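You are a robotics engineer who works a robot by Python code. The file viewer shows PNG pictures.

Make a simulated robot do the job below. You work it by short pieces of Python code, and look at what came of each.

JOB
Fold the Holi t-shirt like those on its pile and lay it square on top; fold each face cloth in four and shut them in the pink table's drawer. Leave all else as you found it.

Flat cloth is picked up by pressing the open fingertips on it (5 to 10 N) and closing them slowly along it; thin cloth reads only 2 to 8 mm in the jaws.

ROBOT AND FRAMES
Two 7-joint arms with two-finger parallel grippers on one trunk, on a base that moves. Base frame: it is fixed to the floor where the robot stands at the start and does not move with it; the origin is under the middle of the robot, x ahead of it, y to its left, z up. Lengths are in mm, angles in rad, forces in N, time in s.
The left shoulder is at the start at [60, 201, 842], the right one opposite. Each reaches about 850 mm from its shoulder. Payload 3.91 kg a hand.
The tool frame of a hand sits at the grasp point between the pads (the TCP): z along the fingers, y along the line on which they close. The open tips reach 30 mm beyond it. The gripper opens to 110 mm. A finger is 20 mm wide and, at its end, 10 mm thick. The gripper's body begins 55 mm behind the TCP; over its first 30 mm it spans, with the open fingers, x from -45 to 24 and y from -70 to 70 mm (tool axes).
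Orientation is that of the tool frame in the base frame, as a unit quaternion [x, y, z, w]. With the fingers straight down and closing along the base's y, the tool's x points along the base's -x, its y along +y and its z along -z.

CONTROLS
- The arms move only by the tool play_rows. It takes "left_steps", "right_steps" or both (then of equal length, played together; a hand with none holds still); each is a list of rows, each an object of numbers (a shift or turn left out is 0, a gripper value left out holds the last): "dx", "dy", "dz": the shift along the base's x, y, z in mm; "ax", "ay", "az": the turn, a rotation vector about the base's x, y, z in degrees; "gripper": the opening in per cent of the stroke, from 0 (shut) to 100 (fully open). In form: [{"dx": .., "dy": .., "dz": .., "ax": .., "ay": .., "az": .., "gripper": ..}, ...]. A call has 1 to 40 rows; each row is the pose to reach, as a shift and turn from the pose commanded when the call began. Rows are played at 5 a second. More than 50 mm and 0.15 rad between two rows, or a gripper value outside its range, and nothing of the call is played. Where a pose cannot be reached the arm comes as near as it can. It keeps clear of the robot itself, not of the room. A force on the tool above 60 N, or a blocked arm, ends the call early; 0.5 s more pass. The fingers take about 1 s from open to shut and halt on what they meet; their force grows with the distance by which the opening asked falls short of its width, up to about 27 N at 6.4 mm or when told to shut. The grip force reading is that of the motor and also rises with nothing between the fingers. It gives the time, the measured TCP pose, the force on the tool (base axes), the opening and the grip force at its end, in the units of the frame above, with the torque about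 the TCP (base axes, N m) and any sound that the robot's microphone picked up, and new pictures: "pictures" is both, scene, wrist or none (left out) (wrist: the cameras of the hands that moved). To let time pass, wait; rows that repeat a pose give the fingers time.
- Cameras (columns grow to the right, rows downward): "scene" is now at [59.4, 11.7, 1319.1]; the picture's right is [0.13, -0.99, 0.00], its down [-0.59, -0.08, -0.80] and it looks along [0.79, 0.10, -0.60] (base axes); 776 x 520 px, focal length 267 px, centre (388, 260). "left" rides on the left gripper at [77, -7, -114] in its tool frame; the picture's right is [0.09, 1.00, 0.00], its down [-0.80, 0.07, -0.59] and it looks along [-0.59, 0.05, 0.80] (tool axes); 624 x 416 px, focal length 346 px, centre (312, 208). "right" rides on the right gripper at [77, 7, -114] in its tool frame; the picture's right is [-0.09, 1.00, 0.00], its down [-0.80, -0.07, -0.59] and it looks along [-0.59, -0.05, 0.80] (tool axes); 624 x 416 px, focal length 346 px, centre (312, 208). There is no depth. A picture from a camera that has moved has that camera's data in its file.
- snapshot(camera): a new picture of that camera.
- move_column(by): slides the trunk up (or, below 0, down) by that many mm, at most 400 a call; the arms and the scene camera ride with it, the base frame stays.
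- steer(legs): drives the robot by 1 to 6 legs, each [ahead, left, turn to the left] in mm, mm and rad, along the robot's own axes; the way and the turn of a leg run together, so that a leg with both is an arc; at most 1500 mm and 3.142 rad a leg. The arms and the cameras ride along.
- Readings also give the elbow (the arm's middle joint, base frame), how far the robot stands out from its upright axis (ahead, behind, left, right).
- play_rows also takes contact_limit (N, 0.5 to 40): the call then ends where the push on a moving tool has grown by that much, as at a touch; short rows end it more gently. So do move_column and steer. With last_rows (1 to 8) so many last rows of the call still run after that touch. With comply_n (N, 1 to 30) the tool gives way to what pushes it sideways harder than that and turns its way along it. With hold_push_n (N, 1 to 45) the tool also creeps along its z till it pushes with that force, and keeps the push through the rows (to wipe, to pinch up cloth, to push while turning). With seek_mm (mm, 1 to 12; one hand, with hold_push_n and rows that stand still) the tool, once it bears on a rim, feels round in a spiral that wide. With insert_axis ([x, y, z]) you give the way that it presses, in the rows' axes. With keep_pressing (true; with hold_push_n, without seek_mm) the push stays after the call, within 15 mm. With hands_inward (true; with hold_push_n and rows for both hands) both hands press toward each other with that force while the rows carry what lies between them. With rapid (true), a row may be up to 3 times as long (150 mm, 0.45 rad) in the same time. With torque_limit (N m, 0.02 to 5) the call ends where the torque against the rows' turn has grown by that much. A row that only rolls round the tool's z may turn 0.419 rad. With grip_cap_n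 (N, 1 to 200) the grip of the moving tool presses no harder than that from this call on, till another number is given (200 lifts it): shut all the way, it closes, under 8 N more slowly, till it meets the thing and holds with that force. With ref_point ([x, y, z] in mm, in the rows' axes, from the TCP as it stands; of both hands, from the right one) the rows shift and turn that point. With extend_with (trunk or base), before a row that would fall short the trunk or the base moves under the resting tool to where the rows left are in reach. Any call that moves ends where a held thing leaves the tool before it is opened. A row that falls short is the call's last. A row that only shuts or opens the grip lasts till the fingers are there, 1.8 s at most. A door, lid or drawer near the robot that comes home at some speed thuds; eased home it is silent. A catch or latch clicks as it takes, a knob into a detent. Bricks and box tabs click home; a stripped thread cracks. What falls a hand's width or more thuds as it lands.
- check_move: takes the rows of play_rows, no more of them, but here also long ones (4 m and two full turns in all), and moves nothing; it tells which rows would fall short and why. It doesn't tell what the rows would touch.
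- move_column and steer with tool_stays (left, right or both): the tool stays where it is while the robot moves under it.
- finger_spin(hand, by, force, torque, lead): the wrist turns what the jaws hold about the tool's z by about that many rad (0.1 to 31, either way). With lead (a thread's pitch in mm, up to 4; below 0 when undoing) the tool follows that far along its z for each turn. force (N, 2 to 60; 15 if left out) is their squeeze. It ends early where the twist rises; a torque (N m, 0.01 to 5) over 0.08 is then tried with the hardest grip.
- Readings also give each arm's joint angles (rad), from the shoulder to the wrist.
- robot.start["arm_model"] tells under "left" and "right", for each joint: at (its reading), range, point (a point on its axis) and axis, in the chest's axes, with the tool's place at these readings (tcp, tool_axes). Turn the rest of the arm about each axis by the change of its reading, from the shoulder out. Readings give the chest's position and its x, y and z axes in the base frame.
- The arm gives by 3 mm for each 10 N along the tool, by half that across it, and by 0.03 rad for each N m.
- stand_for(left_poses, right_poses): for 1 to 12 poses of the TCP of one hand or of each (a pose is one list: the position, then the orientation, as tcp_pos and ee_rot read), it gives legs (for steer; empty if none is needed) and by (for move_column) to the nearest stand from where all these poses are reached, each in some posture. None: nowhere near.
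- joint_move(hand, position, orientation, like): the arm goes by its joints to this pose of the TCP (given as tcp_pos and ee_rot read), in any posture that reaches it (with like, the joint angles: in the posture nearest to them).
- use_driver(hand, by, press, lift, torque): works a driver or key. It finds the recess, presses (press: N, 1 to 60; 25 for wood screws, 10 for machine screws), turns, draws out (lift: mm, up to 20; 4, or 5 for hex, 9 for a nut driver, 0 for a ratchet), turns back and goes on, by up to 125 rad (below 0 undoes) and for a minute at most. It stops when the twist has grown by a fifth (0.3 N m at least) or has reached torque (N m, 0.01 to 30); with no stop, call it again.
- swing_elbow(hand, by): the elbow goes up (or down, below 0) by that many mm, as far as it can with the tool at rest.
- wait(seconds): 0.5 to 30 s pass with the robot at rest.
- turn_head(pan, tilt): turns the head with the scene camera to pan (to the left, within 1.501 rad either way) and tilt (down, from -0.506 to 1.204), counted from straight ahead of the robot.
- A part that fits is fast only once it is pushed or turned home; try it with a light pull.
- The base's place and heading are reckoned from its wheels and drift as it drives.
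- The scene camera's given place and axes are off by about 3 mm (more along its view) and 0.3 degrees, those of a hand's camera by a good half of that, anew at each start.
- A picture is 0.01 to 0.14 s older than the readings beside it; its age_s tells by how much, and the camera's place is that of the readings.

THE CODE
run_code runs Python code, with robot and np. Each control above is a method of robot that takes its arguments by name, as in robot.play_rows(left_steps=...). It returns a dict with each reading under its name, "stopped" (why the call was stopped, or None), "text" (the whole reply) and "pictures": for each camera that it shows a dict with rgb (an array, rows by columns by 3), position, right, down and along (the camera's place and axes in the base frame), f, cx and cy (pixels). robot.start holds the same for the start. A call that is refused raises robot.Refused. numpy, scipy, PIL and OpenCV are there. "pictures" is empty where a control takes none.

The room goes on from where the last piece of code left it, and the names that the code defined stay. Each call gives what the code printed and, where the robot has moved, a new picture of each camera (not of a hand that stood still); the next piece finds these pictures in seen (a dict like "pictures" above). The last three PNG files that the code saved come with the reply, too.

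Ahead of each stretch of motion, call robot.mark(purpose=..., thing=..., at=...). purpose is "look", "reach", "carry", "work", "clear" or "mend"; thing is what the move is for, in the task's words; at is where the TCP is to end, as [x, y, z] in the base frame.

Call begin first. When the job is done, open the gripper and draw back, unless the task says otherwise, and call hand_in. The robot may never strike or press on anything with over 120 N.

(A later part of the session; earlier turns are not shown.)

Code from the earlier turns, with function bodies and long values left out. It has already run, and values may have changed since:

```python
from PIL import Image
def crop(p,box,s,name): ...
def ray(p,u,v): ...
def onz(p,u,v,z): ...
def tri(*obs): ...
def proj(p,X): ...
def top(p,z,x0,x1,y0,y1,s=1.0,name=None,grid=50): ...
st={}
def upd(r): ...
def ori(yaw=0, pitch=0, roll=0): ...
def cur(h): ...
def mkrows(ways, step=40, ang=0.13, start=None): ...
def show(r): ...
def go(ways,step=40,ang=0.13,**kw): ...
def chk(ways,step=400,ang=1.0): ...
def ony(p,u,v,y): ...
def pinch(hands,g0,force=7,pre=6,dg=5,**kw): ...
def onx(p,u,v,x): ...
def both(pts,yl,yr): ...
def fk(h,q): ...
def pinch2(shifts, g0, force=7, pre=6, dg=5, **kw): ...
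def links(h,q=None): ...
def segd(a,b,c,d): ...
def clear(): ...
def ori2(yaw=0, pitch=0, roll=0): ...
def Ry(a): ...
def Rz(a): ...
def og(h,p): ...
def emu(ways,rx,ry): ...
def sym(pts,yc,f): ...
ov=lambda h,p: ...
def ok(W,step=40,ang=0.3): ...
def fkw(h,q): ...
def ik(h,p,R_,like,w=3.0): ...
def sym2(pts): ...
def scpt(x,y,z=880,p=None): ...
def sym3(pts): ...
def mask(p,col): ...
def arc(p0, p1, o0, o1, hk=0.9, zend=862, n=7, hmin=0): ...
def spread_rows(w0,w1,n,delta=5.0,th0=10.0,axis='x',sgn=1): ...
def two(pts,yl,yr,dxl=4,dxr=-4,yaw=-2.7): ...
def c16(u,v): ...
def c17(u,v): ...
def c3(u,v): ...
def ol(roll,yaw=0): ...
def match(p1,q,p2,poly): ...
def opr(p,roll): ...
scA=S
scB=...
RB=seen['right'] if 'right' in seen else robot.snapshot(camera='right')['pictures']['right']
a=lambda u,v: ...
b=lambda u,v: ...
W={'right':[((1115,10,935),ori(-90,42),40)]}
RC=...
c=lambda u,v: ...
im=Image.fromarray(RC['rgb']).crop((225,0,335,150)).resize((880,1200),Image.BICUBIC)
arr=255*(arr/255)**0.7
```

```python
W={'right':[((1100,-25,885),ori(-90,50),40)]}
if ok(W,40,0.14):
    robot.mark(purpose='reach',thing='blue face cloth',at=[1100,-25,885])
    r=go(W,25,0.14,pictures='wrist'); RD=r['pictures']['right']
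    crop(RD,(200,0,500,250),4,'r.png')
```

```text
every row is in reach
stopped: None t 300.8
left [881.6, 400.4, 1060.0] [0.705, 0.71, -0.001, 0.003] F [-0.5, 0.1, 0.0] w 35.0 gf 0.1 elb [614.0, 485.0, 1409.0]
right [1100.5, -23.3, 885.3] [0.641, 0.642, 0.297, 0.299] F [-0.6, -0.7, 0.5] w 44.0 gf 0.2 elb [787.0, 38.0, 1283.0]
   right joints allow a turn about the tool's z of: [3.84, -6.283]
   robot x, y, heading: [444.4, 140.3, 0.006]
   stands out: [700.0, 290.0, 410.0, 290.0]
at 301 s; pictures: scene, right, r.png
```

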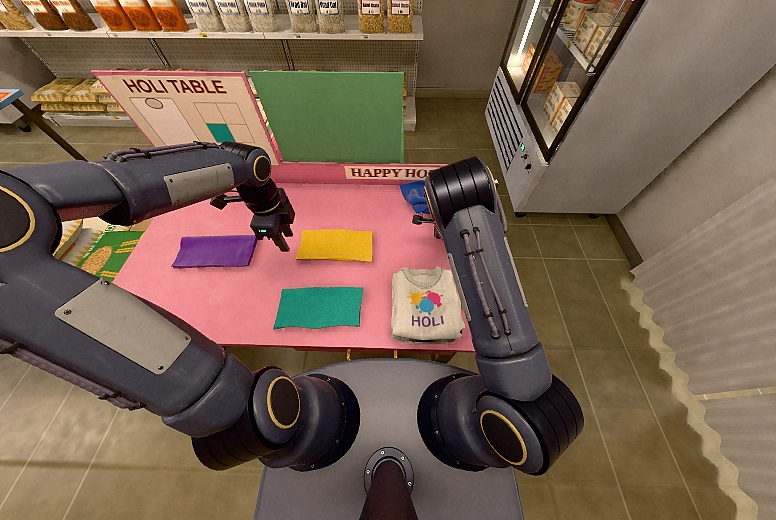

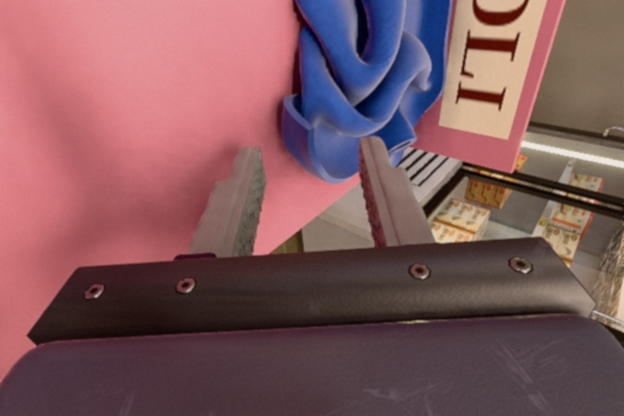

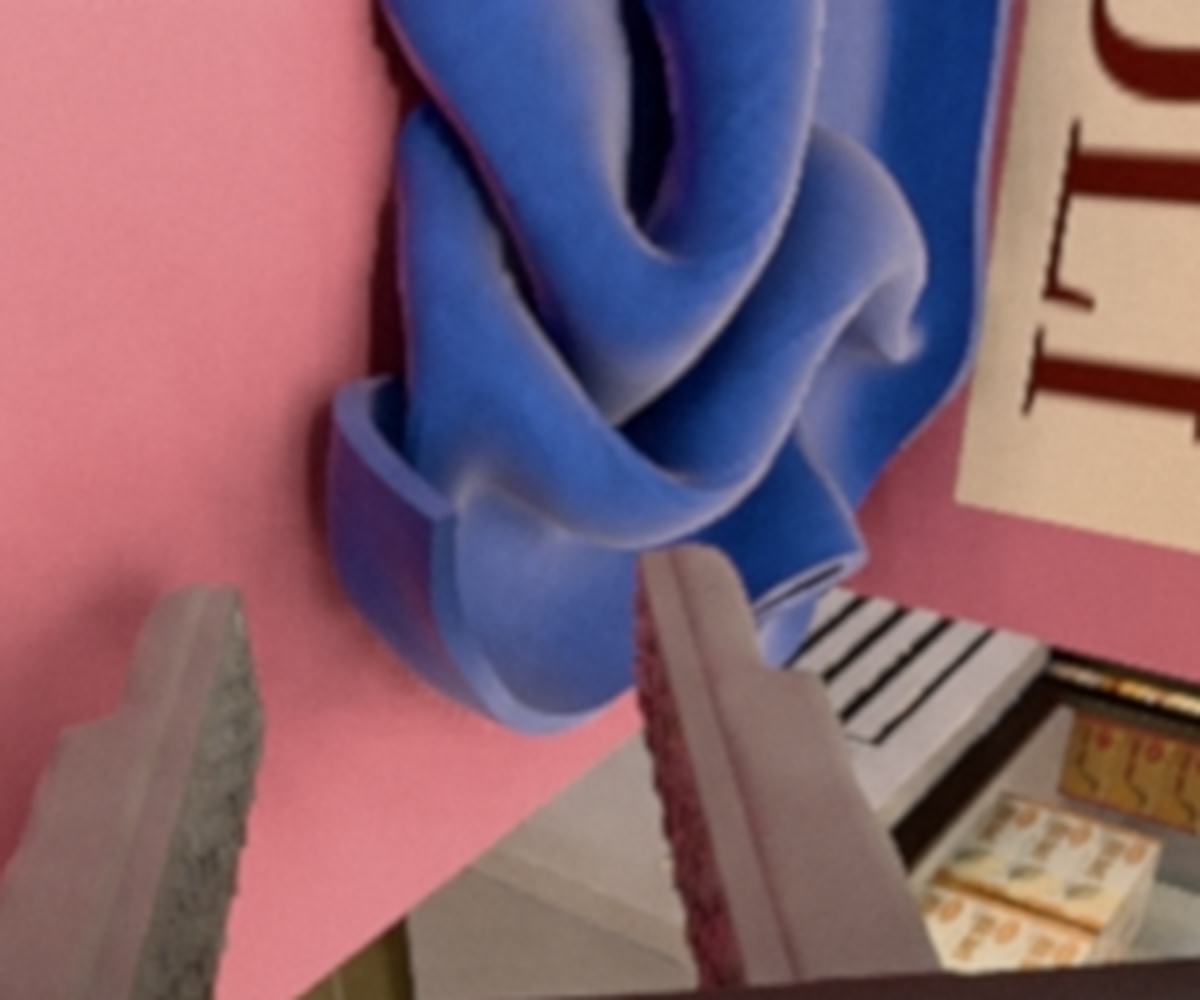

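```python
from PIL import ImageDraw
d_=lambda u,v:(RD,200+u/4,v/4)
def epi(p,pts,zs,box,s):
    im=Image.fromarray(p['rgb']).crop(box); im=im.resize((im.width*s,im.height*s),Image.BICUBIC); dr=ImageDraw.Draw(im)
    for o,col in pts:
        for z in zs:
            u,v=proj(p,onz(*o,z)); u=(u-box[0])*s; v=(v-box[1])*s
            dr.ellipse([u-2,v-2,u+2,v+2],fill=col); dr.text((u+4,v-4),str(z),fill=col)
    return im
pts=[(d_(445,515),(255,255,0)),(d_(480,685),(0,255,0)),(d_(345,400),(255,0,0))]
zs=[830,840,850,860,870]
i1=epi(scA,pts,zs,(580,195,615,222),20); i2=epi(scB,pts,zs,(420,198,455,225),20); i3=epi(RC,pts,zs,(225,115,335,223),5)
im=Image.new('RGB',(1400,1080)); im.paste(i1,(0,0)); im.paste(i2,(700,0)); im.paste(i3,(0,540)); im.save('e.png')
for o,_ in pts: print([onz(*o,z).round().tolist() for z in zs])
```

```text
[[1165.0, -33.0, 830.0], [1154.0, -26.0, 840.0], [1143.0, -20.0, 850.0], [1132.0, -13.0, 860.0], [1121.0, -7.0, 870.0]]
[[1169.0, -65.0, 830.0], [1158.0, -57.0, 840.0], [1147.0, -48.0, 850.0], [1136.0, -39.0, 860.0], [1124.0, -30.0, 870.0]]
[[1147.0, -9.0, 830.0], [1137.0, -4.0, 840.0], [1128.0, 0.0, 850.0], [1118.0, 5.0, 860.0], [1108.0, 10.0, 870.0]]
at 301 s; pictures: e.png
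```

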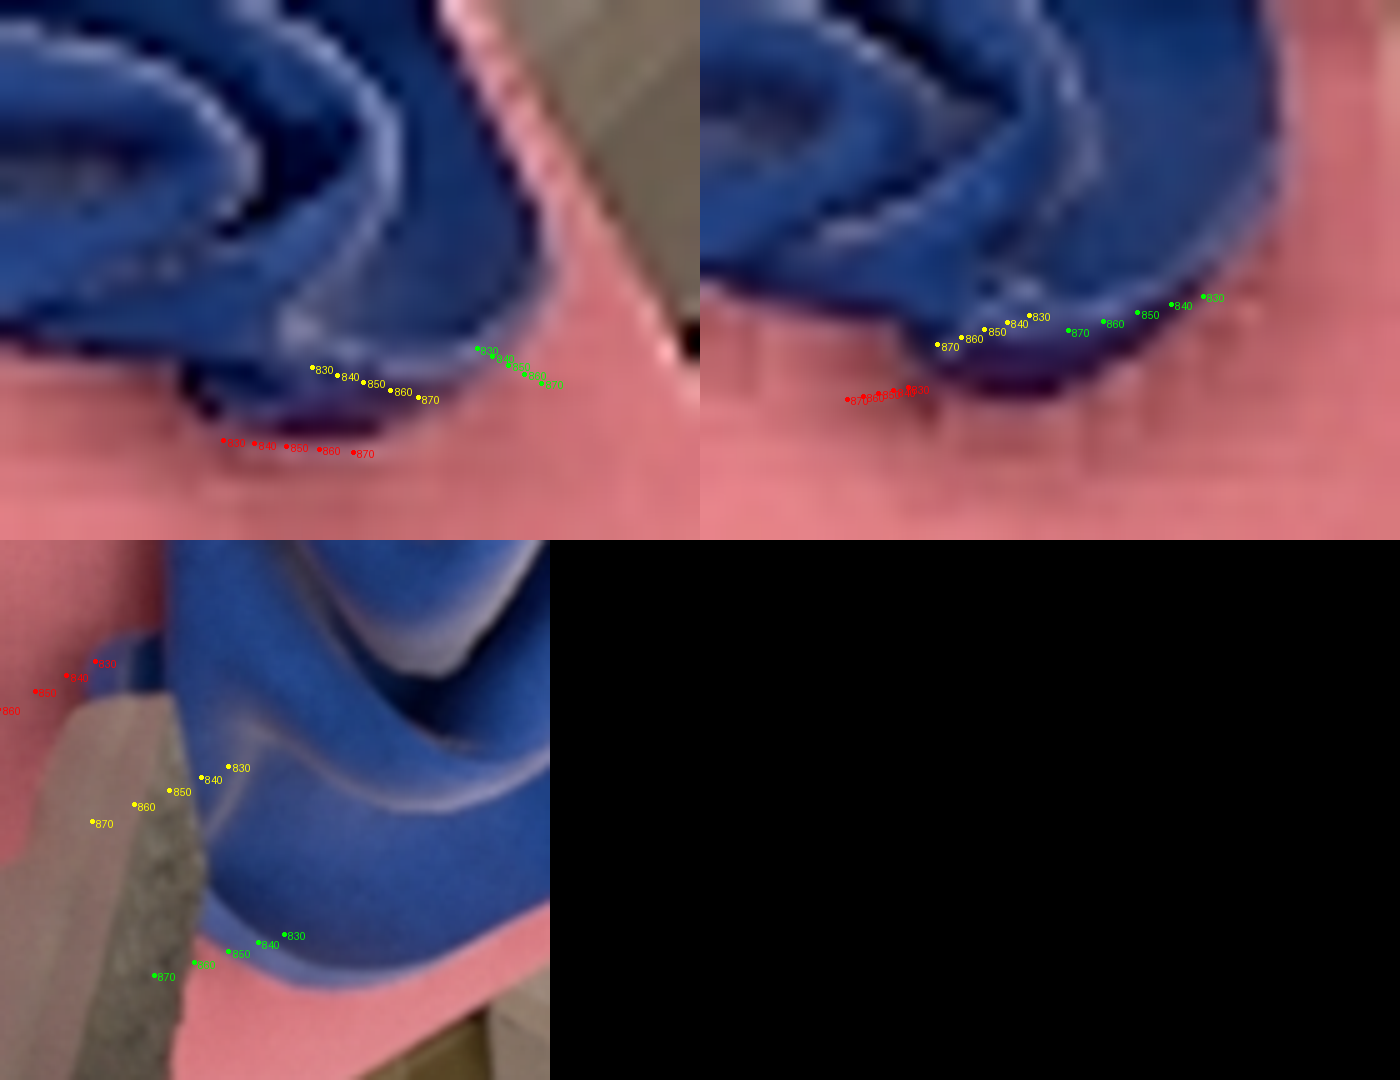

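```python
qb=Rz(12)*ori(-90,15); zb=qb.apply([0,0,1]); Gb=np.array([1141,-34,860.])
W={'right':[(Gb-34*zb,qb,21)]}
if ok(W,40,0.14):
    robot.mark(purpose='reach',thing='blue face cloth, standing corner',at=[float(v) for v in Gb])
    r=go(W,25,0.13,pictures='wrist'); RE=r['pictures']['right']
    im=epi(RE,pts,zs,(220,20,420,220),5); im.save('r.png')
```

```text
every row is in reach
stopped: None t 302.3
left [881.7, 400.0, 1060.3] [0.705, 0.71, -0.001, 0.003] F [-0.5, 0.2, 0.0] w 35.0 gf 0.1 elb [614.0, 485.0, 1409.0]
right [1132.5, -36.8, 892.1] [0.626, 0.769, 0.102, 0.083] F [-0.3, -0.1, 0.0] w 23.0 gf 0.0 elb [815.0, -121.0, 1244.0]
   right joints allow a turn about the tool's z of: [1.92, -4.887]
   robot x, y, heading: [444.4, 140.3, 0.006]
   stands out: [730.0, 290.0, 410.0, 340.0]
at 302 s; pictures: scene, right, r.png
```

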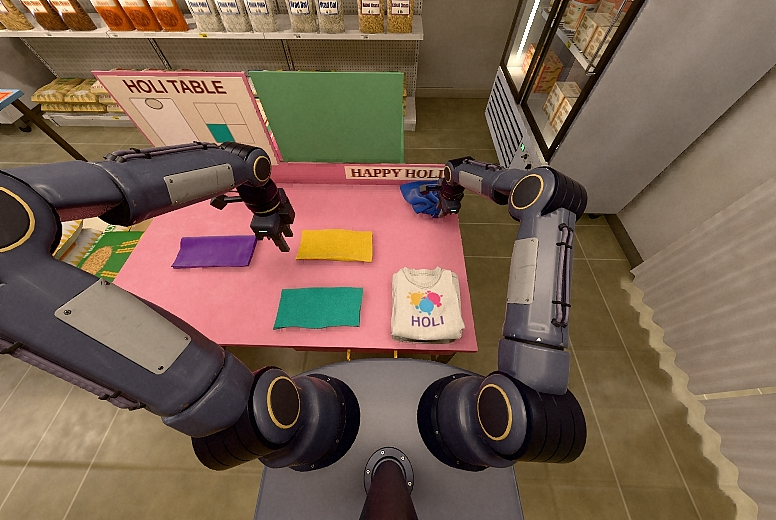

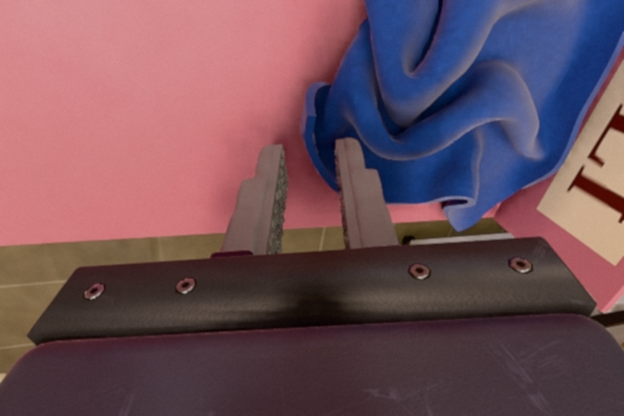

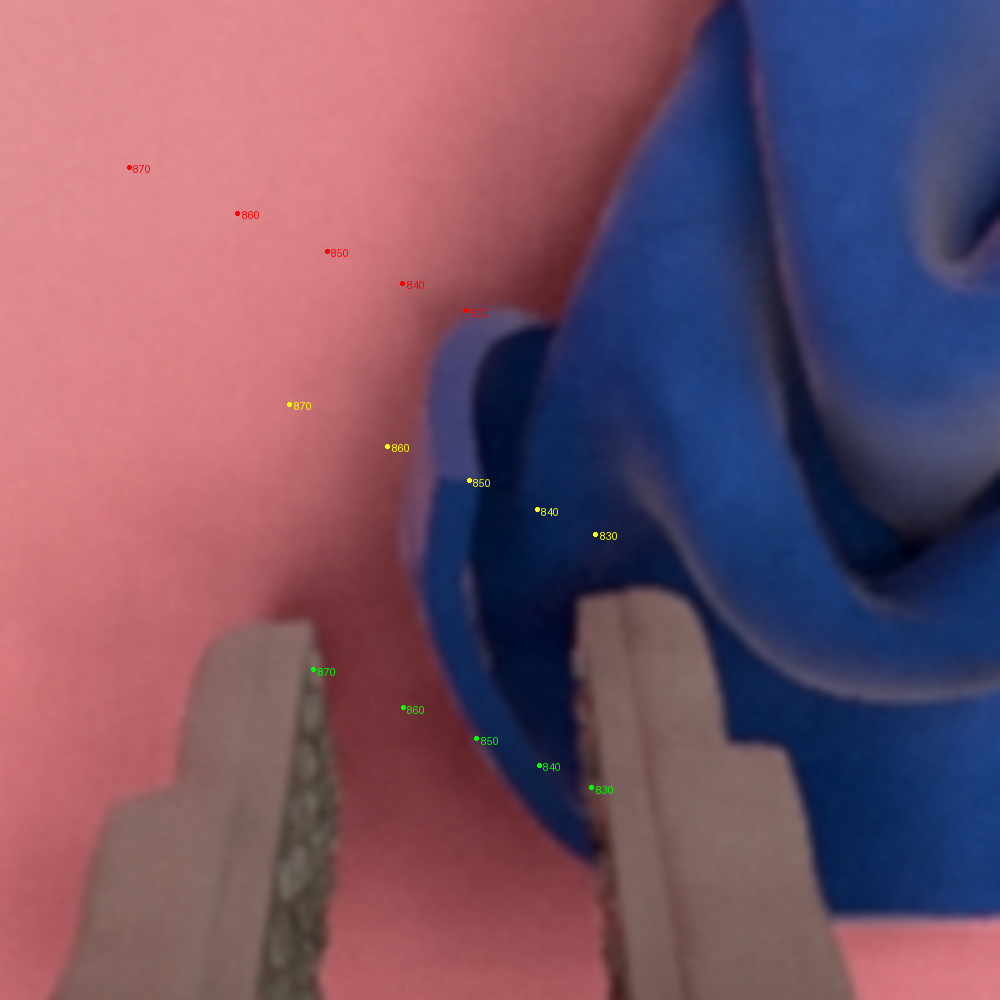

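```python
Gb=np.array([1141.5,-33,859.5])
W={'right':[(Gb,qb,21,12)]}
rows=mkrows(W,12,0.13)['right_steps']; last=dict(rows[-1]); rows+= [dict(last,gripper=10.),dict(last,gripper=0.)]
r=upd(robot.play_rows(right_steps=rows,contact_limit=8,pictures='wrist')); show(r)
crop(r['pictures']['right'],(220,20,420,220),5,'r.png')
```

```text
stopped: None t 309.7
left [881.6, 400.1, 1060.2] [0.705, 0.71, -0.001, 0.003] F [-0.6, 0.2, -0.1] w 35.0 gf 0.1 elb [614.0, 485.0, 1409.0]
right [1141.2, -32.6, 859.4] [0.623, 0.771, 0.104, 0.079] F [-0.1, -0.1, 0.5] w 3.5 gf 9.9 elb [826.0, -115.0, 1215.0]
   right joints allow a turn about the tool's z of: [1.92, -4.887]
   robot x, y, heading: [444.4, 140.3, 0.006]
   stands out: [740.0, 290.0, 410.0, 330.0]
at 310 s; pictures: scene, right, r.png
```

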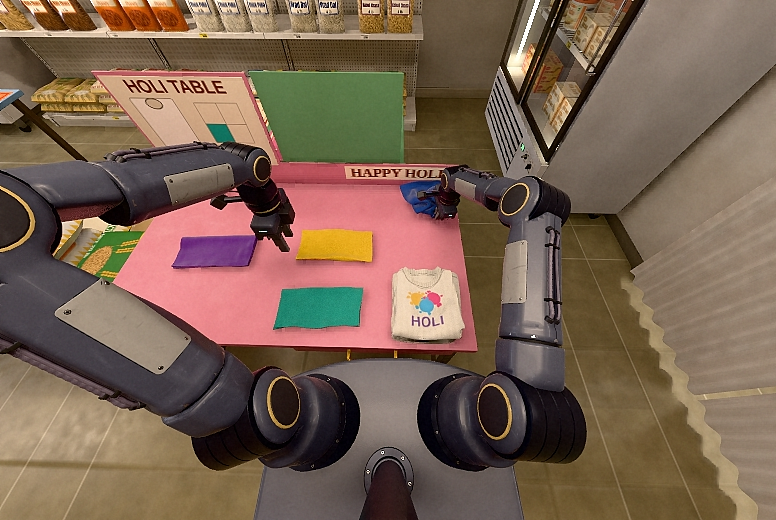

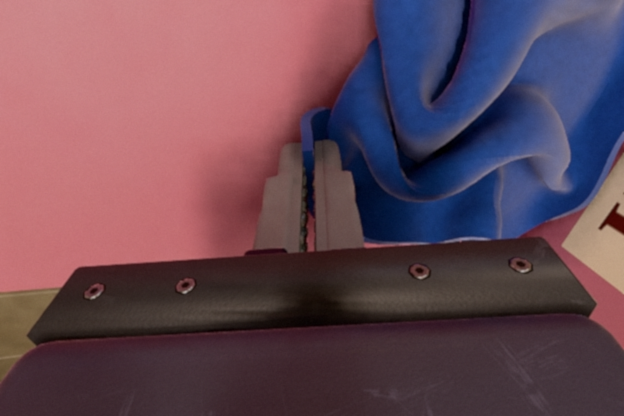

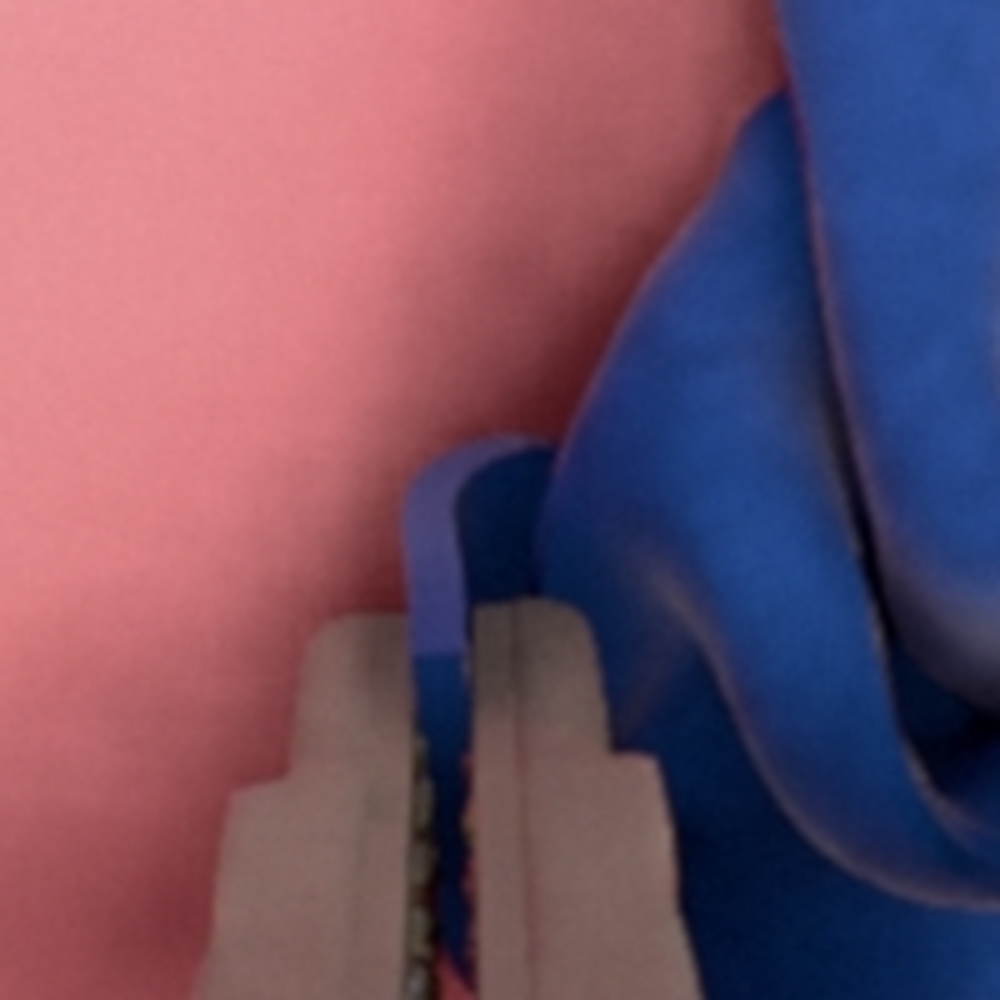

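```python
W={'right':[((1125,-25,930),Rz(20)*ori(-90,12),0),((1085,-5,1030),ori(-25,8),0),((1040,20,1130),ori(30,4),0),((1000,35,1230),ori(88,0),0)]}
if ok(W,35,0.14):
    robot.mark(purpose='carry',thing='blue face cloth',at=[1000,35,1230])
    r=go(W,30,0.14,pictures='both'); S=r['pictures']['scene']; print(st['right_joint angles'])
    u,v=proj(S,(1000,35,1060)); print(int(u)-70,int(v)-80); crop(S,(int(u)-70,int(v)-80,int(u)+70,int(v)+80),6,'s.png')
```

```text
every row is in reach
stopped: None t 314.9
left [881.6, 400.3, 1060.1] [0.705, 0.71, -0.001, 0.003] F [-0.8, 0.2, 0.1] w 35.0 gf 0.1 elb [614.0, 484.9, 1408.0]
right [1000.1, 34.9, 1230.4] [-0.693, 0.721, 0.003, -0.001] F [0.0, 0.2, -0.1] w 3.4 gf 9.0 elb [738.0, -120.0, 1358.0]
   right joints allow a turn about the tool's z of: [4.189, -2.094]
   robot x, y, heading: [444.4, 140.3, 0.006]
   stands out: [610.0, 290.0, 410.0, 350.0]
[-0.087, 0.761, 0.672, 0.852, -0.742, 1.826, -0.997]
360 120
at 315 s; pictures: scene, right, s.png
```

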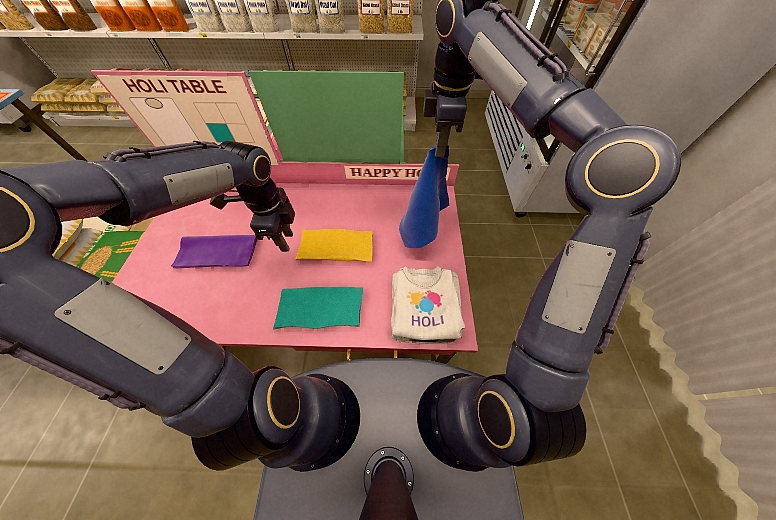

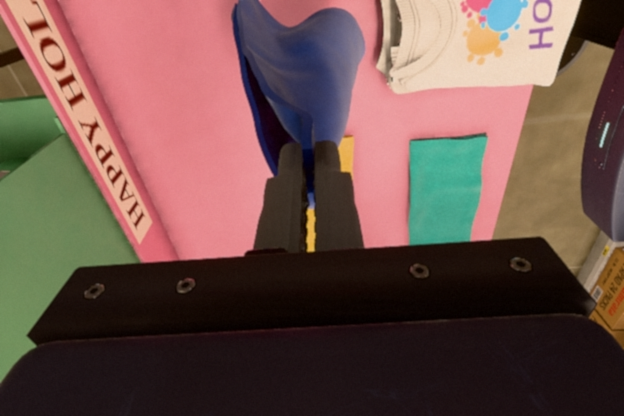

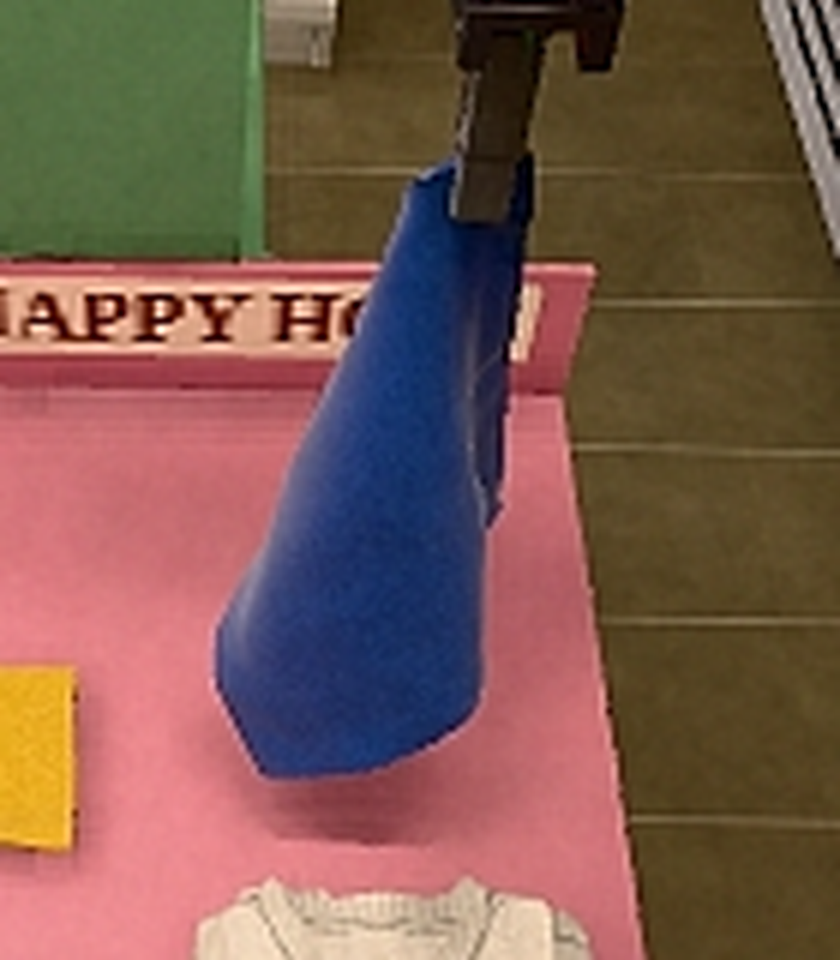

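```python
robot.mark(purpose='carry',thing='blue face cloth',at=[995,628,1230])
r=upd(robot.steer(legs=[[-4,595,-0.006]])); show(r)
qR=ori(178,42)
W={'right':[((965,630,1235),qR,0)],'left':[((945,850,1090),ol(-62,5),32)]}
ok(W,30,0.14)
```

```text
stopped: None t 319.4
left [879.4, 987.6, 1060.0] [0.71, 0.704, -0.001, 0.002] F [-0.8, 0.2, -0.2] w 35.0 gf 0.1 elb [613.0, 1077.0, 1408.0]
right [992.1, 620.5, 1230.5] [-0.69, 0.724, 0.003, -0.002] F [-0.2, 0.1, -0.1] w 3.4 gf 9.1 elb [728.0, 470.0, 1358.0]
   robot x, y, heading: [435.7, 738.2, -0.01]
   stands out: [610.0, 290.0, 410.0, 350.0]
every row is in reach
at 320 s; pictures: scene, right, left
```

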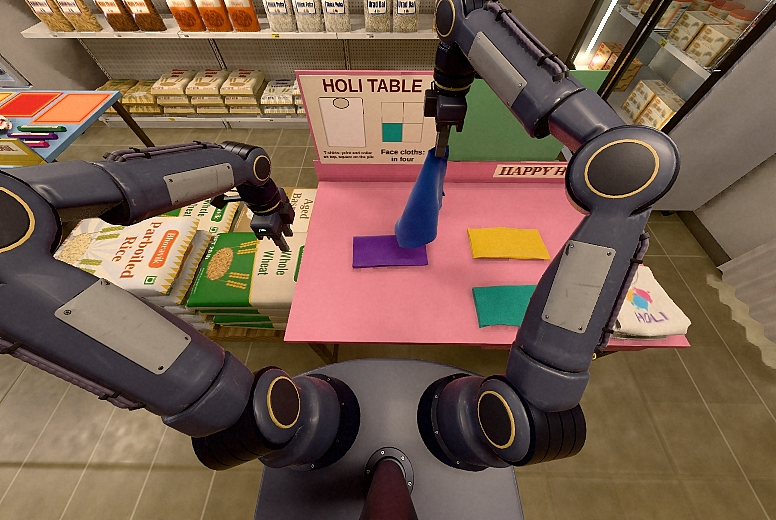

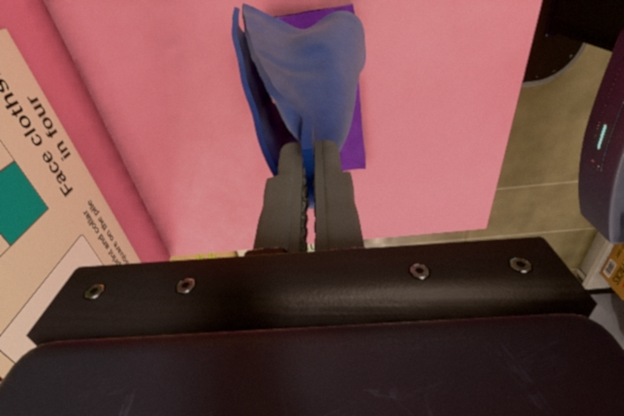

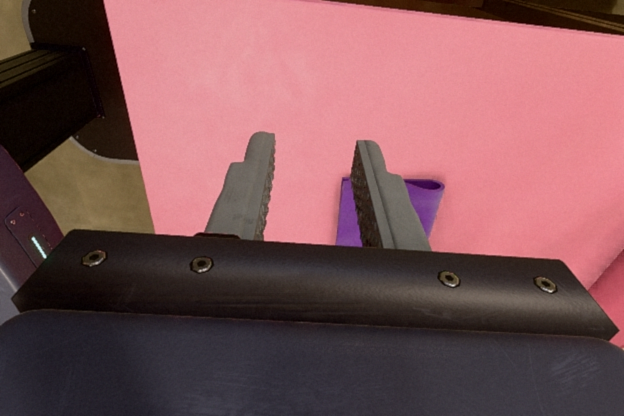

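```python
robot.mark(purpose='reach',thing='blue face cloth, second corner',at=[945,850,1090])
r=go(W,25,0.12,pictures='both'); S=r['pictures']['scene']; L=r['pictures']['left']; Rr=r['pictures']['right']; print(st['right_joint angles'],st['left_joint angles'],clear())
crop(S,(340,120,500,280),6,'s.png'); crop(L,(160,0,470,250),4,'l.png')
```

```text
stopped: None t 323.8
left [945.3, 849.9, 1090.5] [0.579, 0.632, -0.348, 0.38] F [-0.2, -0.1, -0.2] w 35.0 gf 0.1 elb [672.0, 1150.0, 1321.0]
right [964.8, 630.2, 1235.4] [0.934, -0.016, 0.356, -0.007] F [-0.6, -0.3, 0.2] w 3.4 gf 9.3 elb [610.0, 405.0, 1412.0]
   left joints allow a turn about the tool's z of: [2.269, -5.236]
   right joints allow a turn about the tool's z of: [5.236, -0.873]
   robot x, y, heading: [435.7, 738.3, -0.01]
   stands out: [560.0, 290.0, 490.0, 410.0]
[0.192, 0.354, 0.892, 1.677, -1.133, 1.03, -2.114] [0.658, 0.693, 0.735, 1.646, 0.368, 0.923, -1.778] [403, 507, 507, 645, 460, 405, 547, 389, 264]
at 324 s; pictures: scene, right, left, s.png, l.png
```

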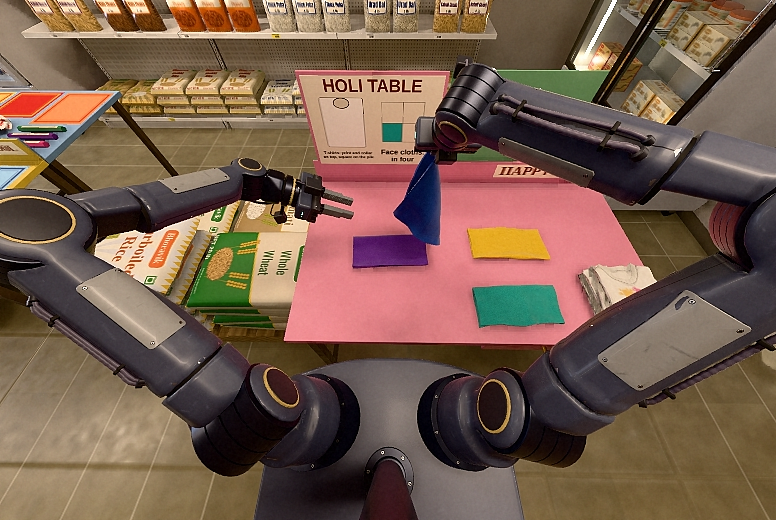

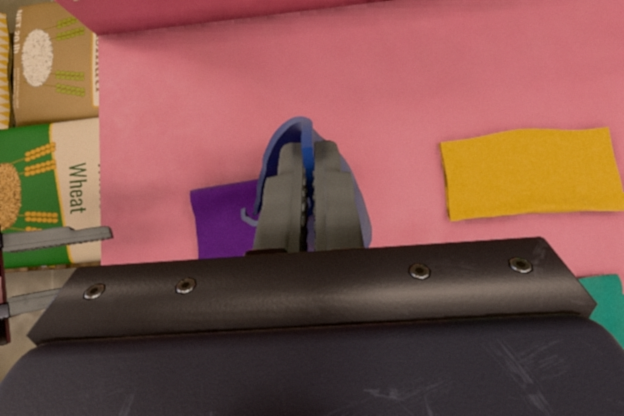

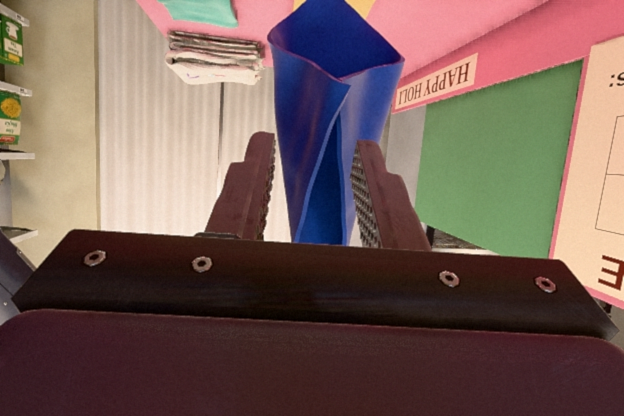

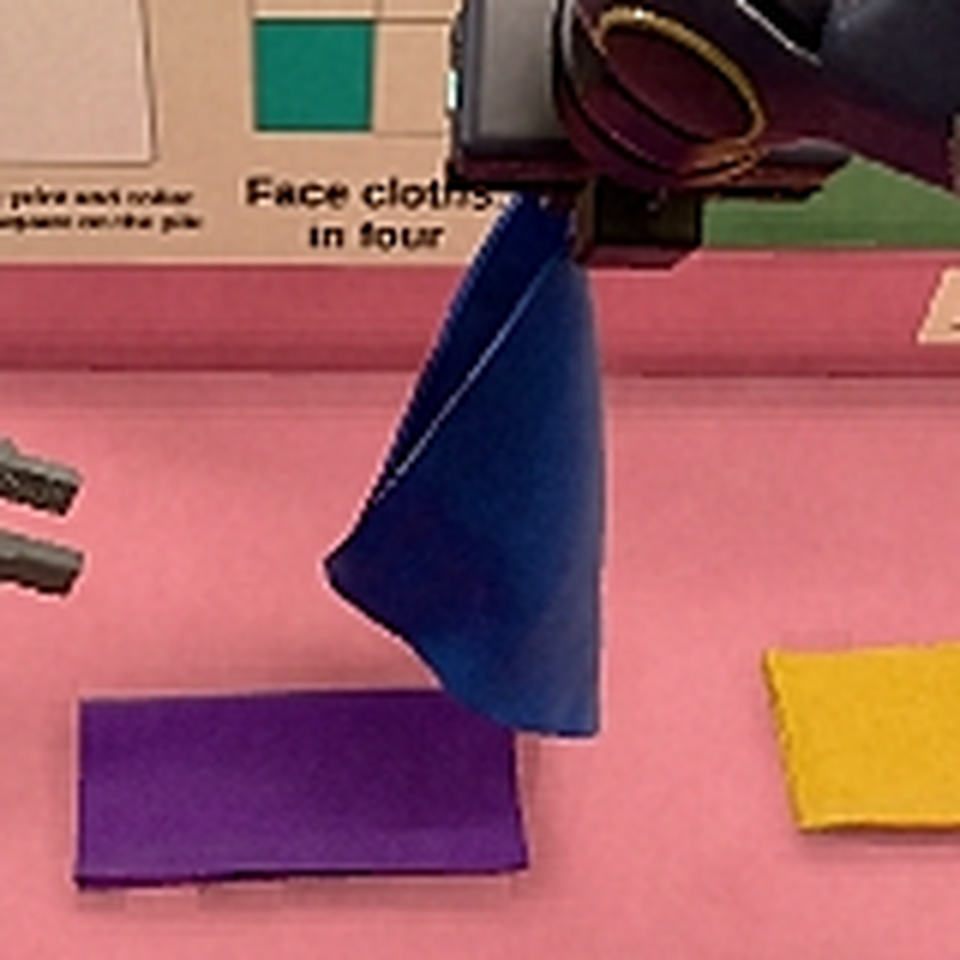

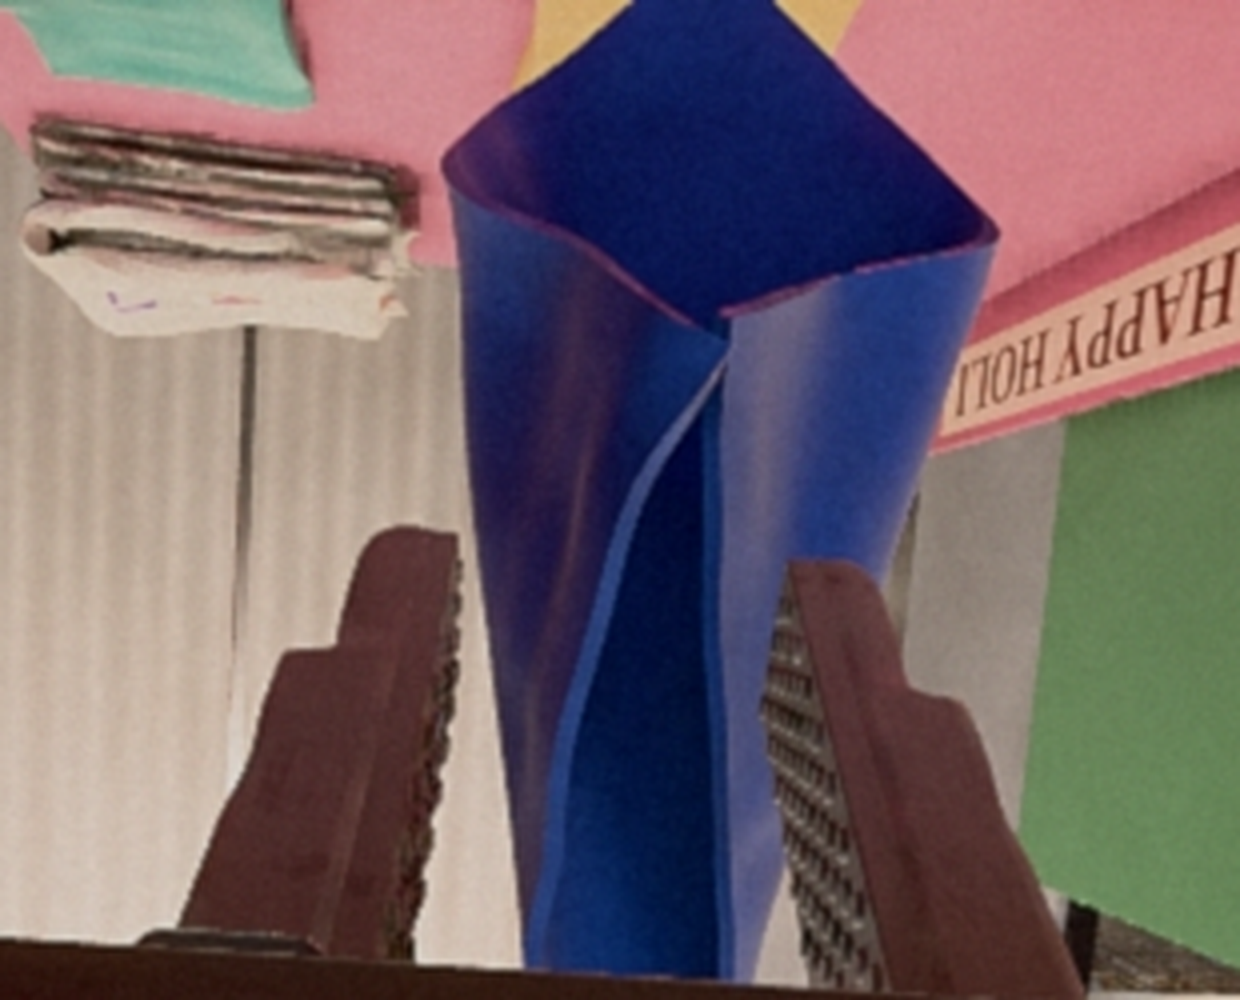

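```python
sc30,L30,R30=S,L,Rr
s_=lambda u,v:(sc30,340+u/6,120+v/6); l_=lambda u,v:(L30,160+u/4,v/4)
X,e=tri(s_(326,568),l_(730,345)); print('R',X.round(),np.round(e,1),proj(R30,X).round())
def epi2(p,rays,box,s):
    im=Image.fromarray(p['rgb']).crop(box); im=im.resize((im.width*s,im.height*s),Image.BICUBIC); dr=ImageDraw.Draw(im)
    for o,col,ys in rays:
        for y in ys:
            u,v=proj(p,ony(*o,y)); u=(u-box[0])*s; v=(v-box[1])*s
            dr.ellipse([u-2,v-2,u+2,v+2],fill=col); dr.text((u+4,v-4),str(y),fill=col)
    return im
ys=list(range(640,741,20))
rays=[(l_(730,345),(255,255,0),ys),(l_(725,315),(255,0,0),ys),(l_(635,490),(0,255,0),ys),(l_(590,250),(0,255,255),ys)]
i1=epi2(sc30,rays,(380,170,450,250),10); i2=epi2(R30,rays,(210,150,310,260),7)
im=Image.new('RGB',(1400,800)); im.paste(i1,(0,0)); im.paste(i2,(700,0)); im.save('e.png')
for o,_,_ in rays: print([ony(*o,y).round().tolist() for y in ys])
```

```text
R [ 980.  716. 1021.] [0.8 0.8] [246. 214.]
[[996.0, 640.0, 1007.0], [992.0, 660.0, 1011.0], [988.0, 680.0, 1015.0], [984.0, 700.0, 1019.0], [980.0, 720.0, 1023.0], [976.0, 740.0, 1027.0]]
[[994.0, 640.0, 1000.0], [990.0, 660.0, 1004.0], [986.0, 680.0, 1009.0], [982.0, 700.0, 1013.0], [978.0, 720.0, 1017.0], [974.0, 740.0, 1022.0]]
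[[975.0, 640.0, 1043.0], [972.0, 660.0, 1045.0], [970.0, 680.0, 1047.0], [967.0, 700.0, 1049.0], [964.0, 720.0, 1051.0], [961.0, 740.0, 1053.0]]
[[960.0, 640.0, 989.0], [958.0, 660.0, 994.0], [956.0, 680.0, 999.0], [954.0, 700.0, 1004.0], [952.0, 720.0, 1009.0], [950.0, 740.0, 1014.0]]
at 324 s; pictures: e.png
```

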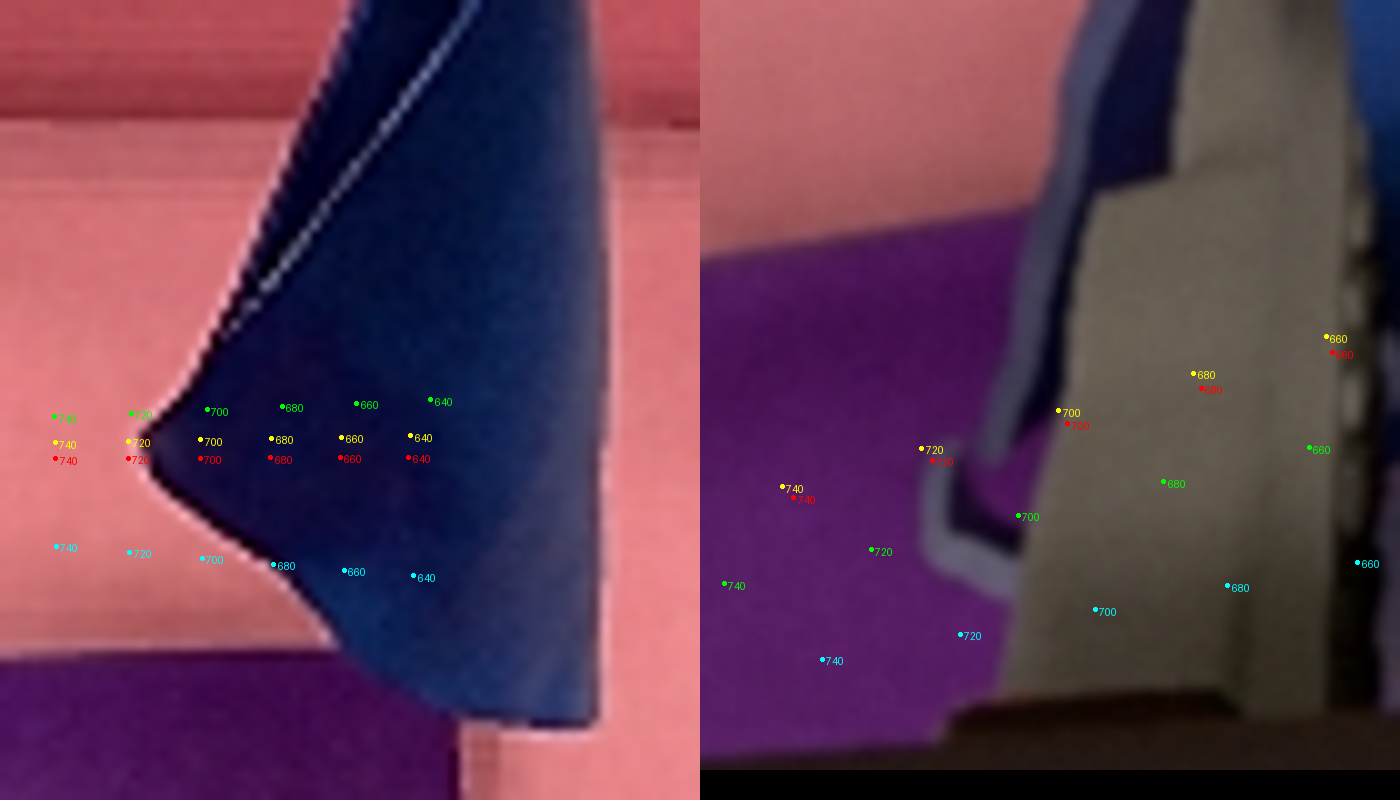

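```python
def curve3(o,p,poly,ys=np.arange(600,760,0.5)):
    poly=np.array(poly,float); best=None
    for y in ys:
        X=ony(*o,y); q=proj(p,X)
        for A,B in zip(poly[:-1],poly[1:]):
            t=np.clip((q-A)@(B-A)/((B-A)@(B-A)),0,1); dd=np.linalg.norm(A+t*(B-A)-q)
            if best is None or dd<best[0]: best=(dd,X)
    return best
P=lambda pts:[(340+u/6,120+v/6) for u,v in pts]
eR=P([(326,568),(360,528),(398,472),(470,372),(570,245)]); eQ=P([(335,570),(365,520),(392,455),(440,335),(520,198)])
for uv in [(690,410),(635,490),(605,600),(570,730),(545,880)]:
    dd,X=curve3(l_(*uv),sc30,eR); print('R',X.round(),round(dd,2),proj(R30,X).round())
for uv in [(712,420),(710,520),(712,620),(718,740),(725,880)]:
    dd,X=curve3(l_(*uv),sc30,eQ); print('Q',X.round(),round(dd,2),proj(R30,X).round())
```

```text
R [ 974.  712. 1034.] 0.05 [247. 218.]
R [ 965.  709. 1050.] 0.0 [246. 226.]
R [ 962.  700. 1071.] 0.07 [250. 227.]
R [ 958.  690. 1099.] 0.04 [254. 230.]
R [ 957.  674. 1135.] 0.0 [264. 229.]
Q [ 980.  706. 1034.] 0.04 [253. 211.]
Q [ 983.  698. 1053.] 0.08 [256. 206.]
Q [ 987.  692. 1073.] 0.04 [256. 199.]
Q [ 992.  683. 1100.] 0.05 [258. 188.]
Q [ 999.  672. 1133.] 0.08 [261. 170.]
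at 324 s; pictures: none, as the robot has not moved
```

```python
qL=ol(-68,-20); zL=qL.apply([0,0,1]); E1=np.array([961,699,1074.])
W={'left':[(E1-55*zL,qL,19,30),(E1-8*zL,qL,19,14)]}
if ok(W,30,0.14):
    robot.mark(purpose='reach',thing='blue face cloth, second corner',at=[962,719,1039])
    r=go(W,25,0.12,pictures='both'); S=r['pictures']['scene']; L=r['pictures']['left']; print(clear())
    crop(S,(340,150,460,270),8,'s.png'); crop(L,(160,0,470,250),4,'l.png')
```

```text
every row is in reach
stopped: None t 329.1
left [963.1, 706.5, 1076.1] [0.678, 0.477, -0.458, 0.321] F [-0.5, 0.1, 0.0] w 21.0 gf 0.1 elb [787.0, 1065.0, 1245.0]
right [964.9, 629.5, 1235.0] [0.935, -0.017, 0.355, -0.007] F [-0.5, -0.5, -0.1] w 3.4 gf 8.6 elb [610.0, 405.0, 1412.0]
   left joints allow a turn about the tool's z of: [1.92, -5.236]
   robot x, y, heading: [435.7, 738.3, -0.01]
   stands out: [640.0, 290.0, 410.0, 410.0]
[403, 455, 451, 605, 394, 277, 495, 348, 176]
at 330 s; pictures: scene, left, s.png, l.png
```

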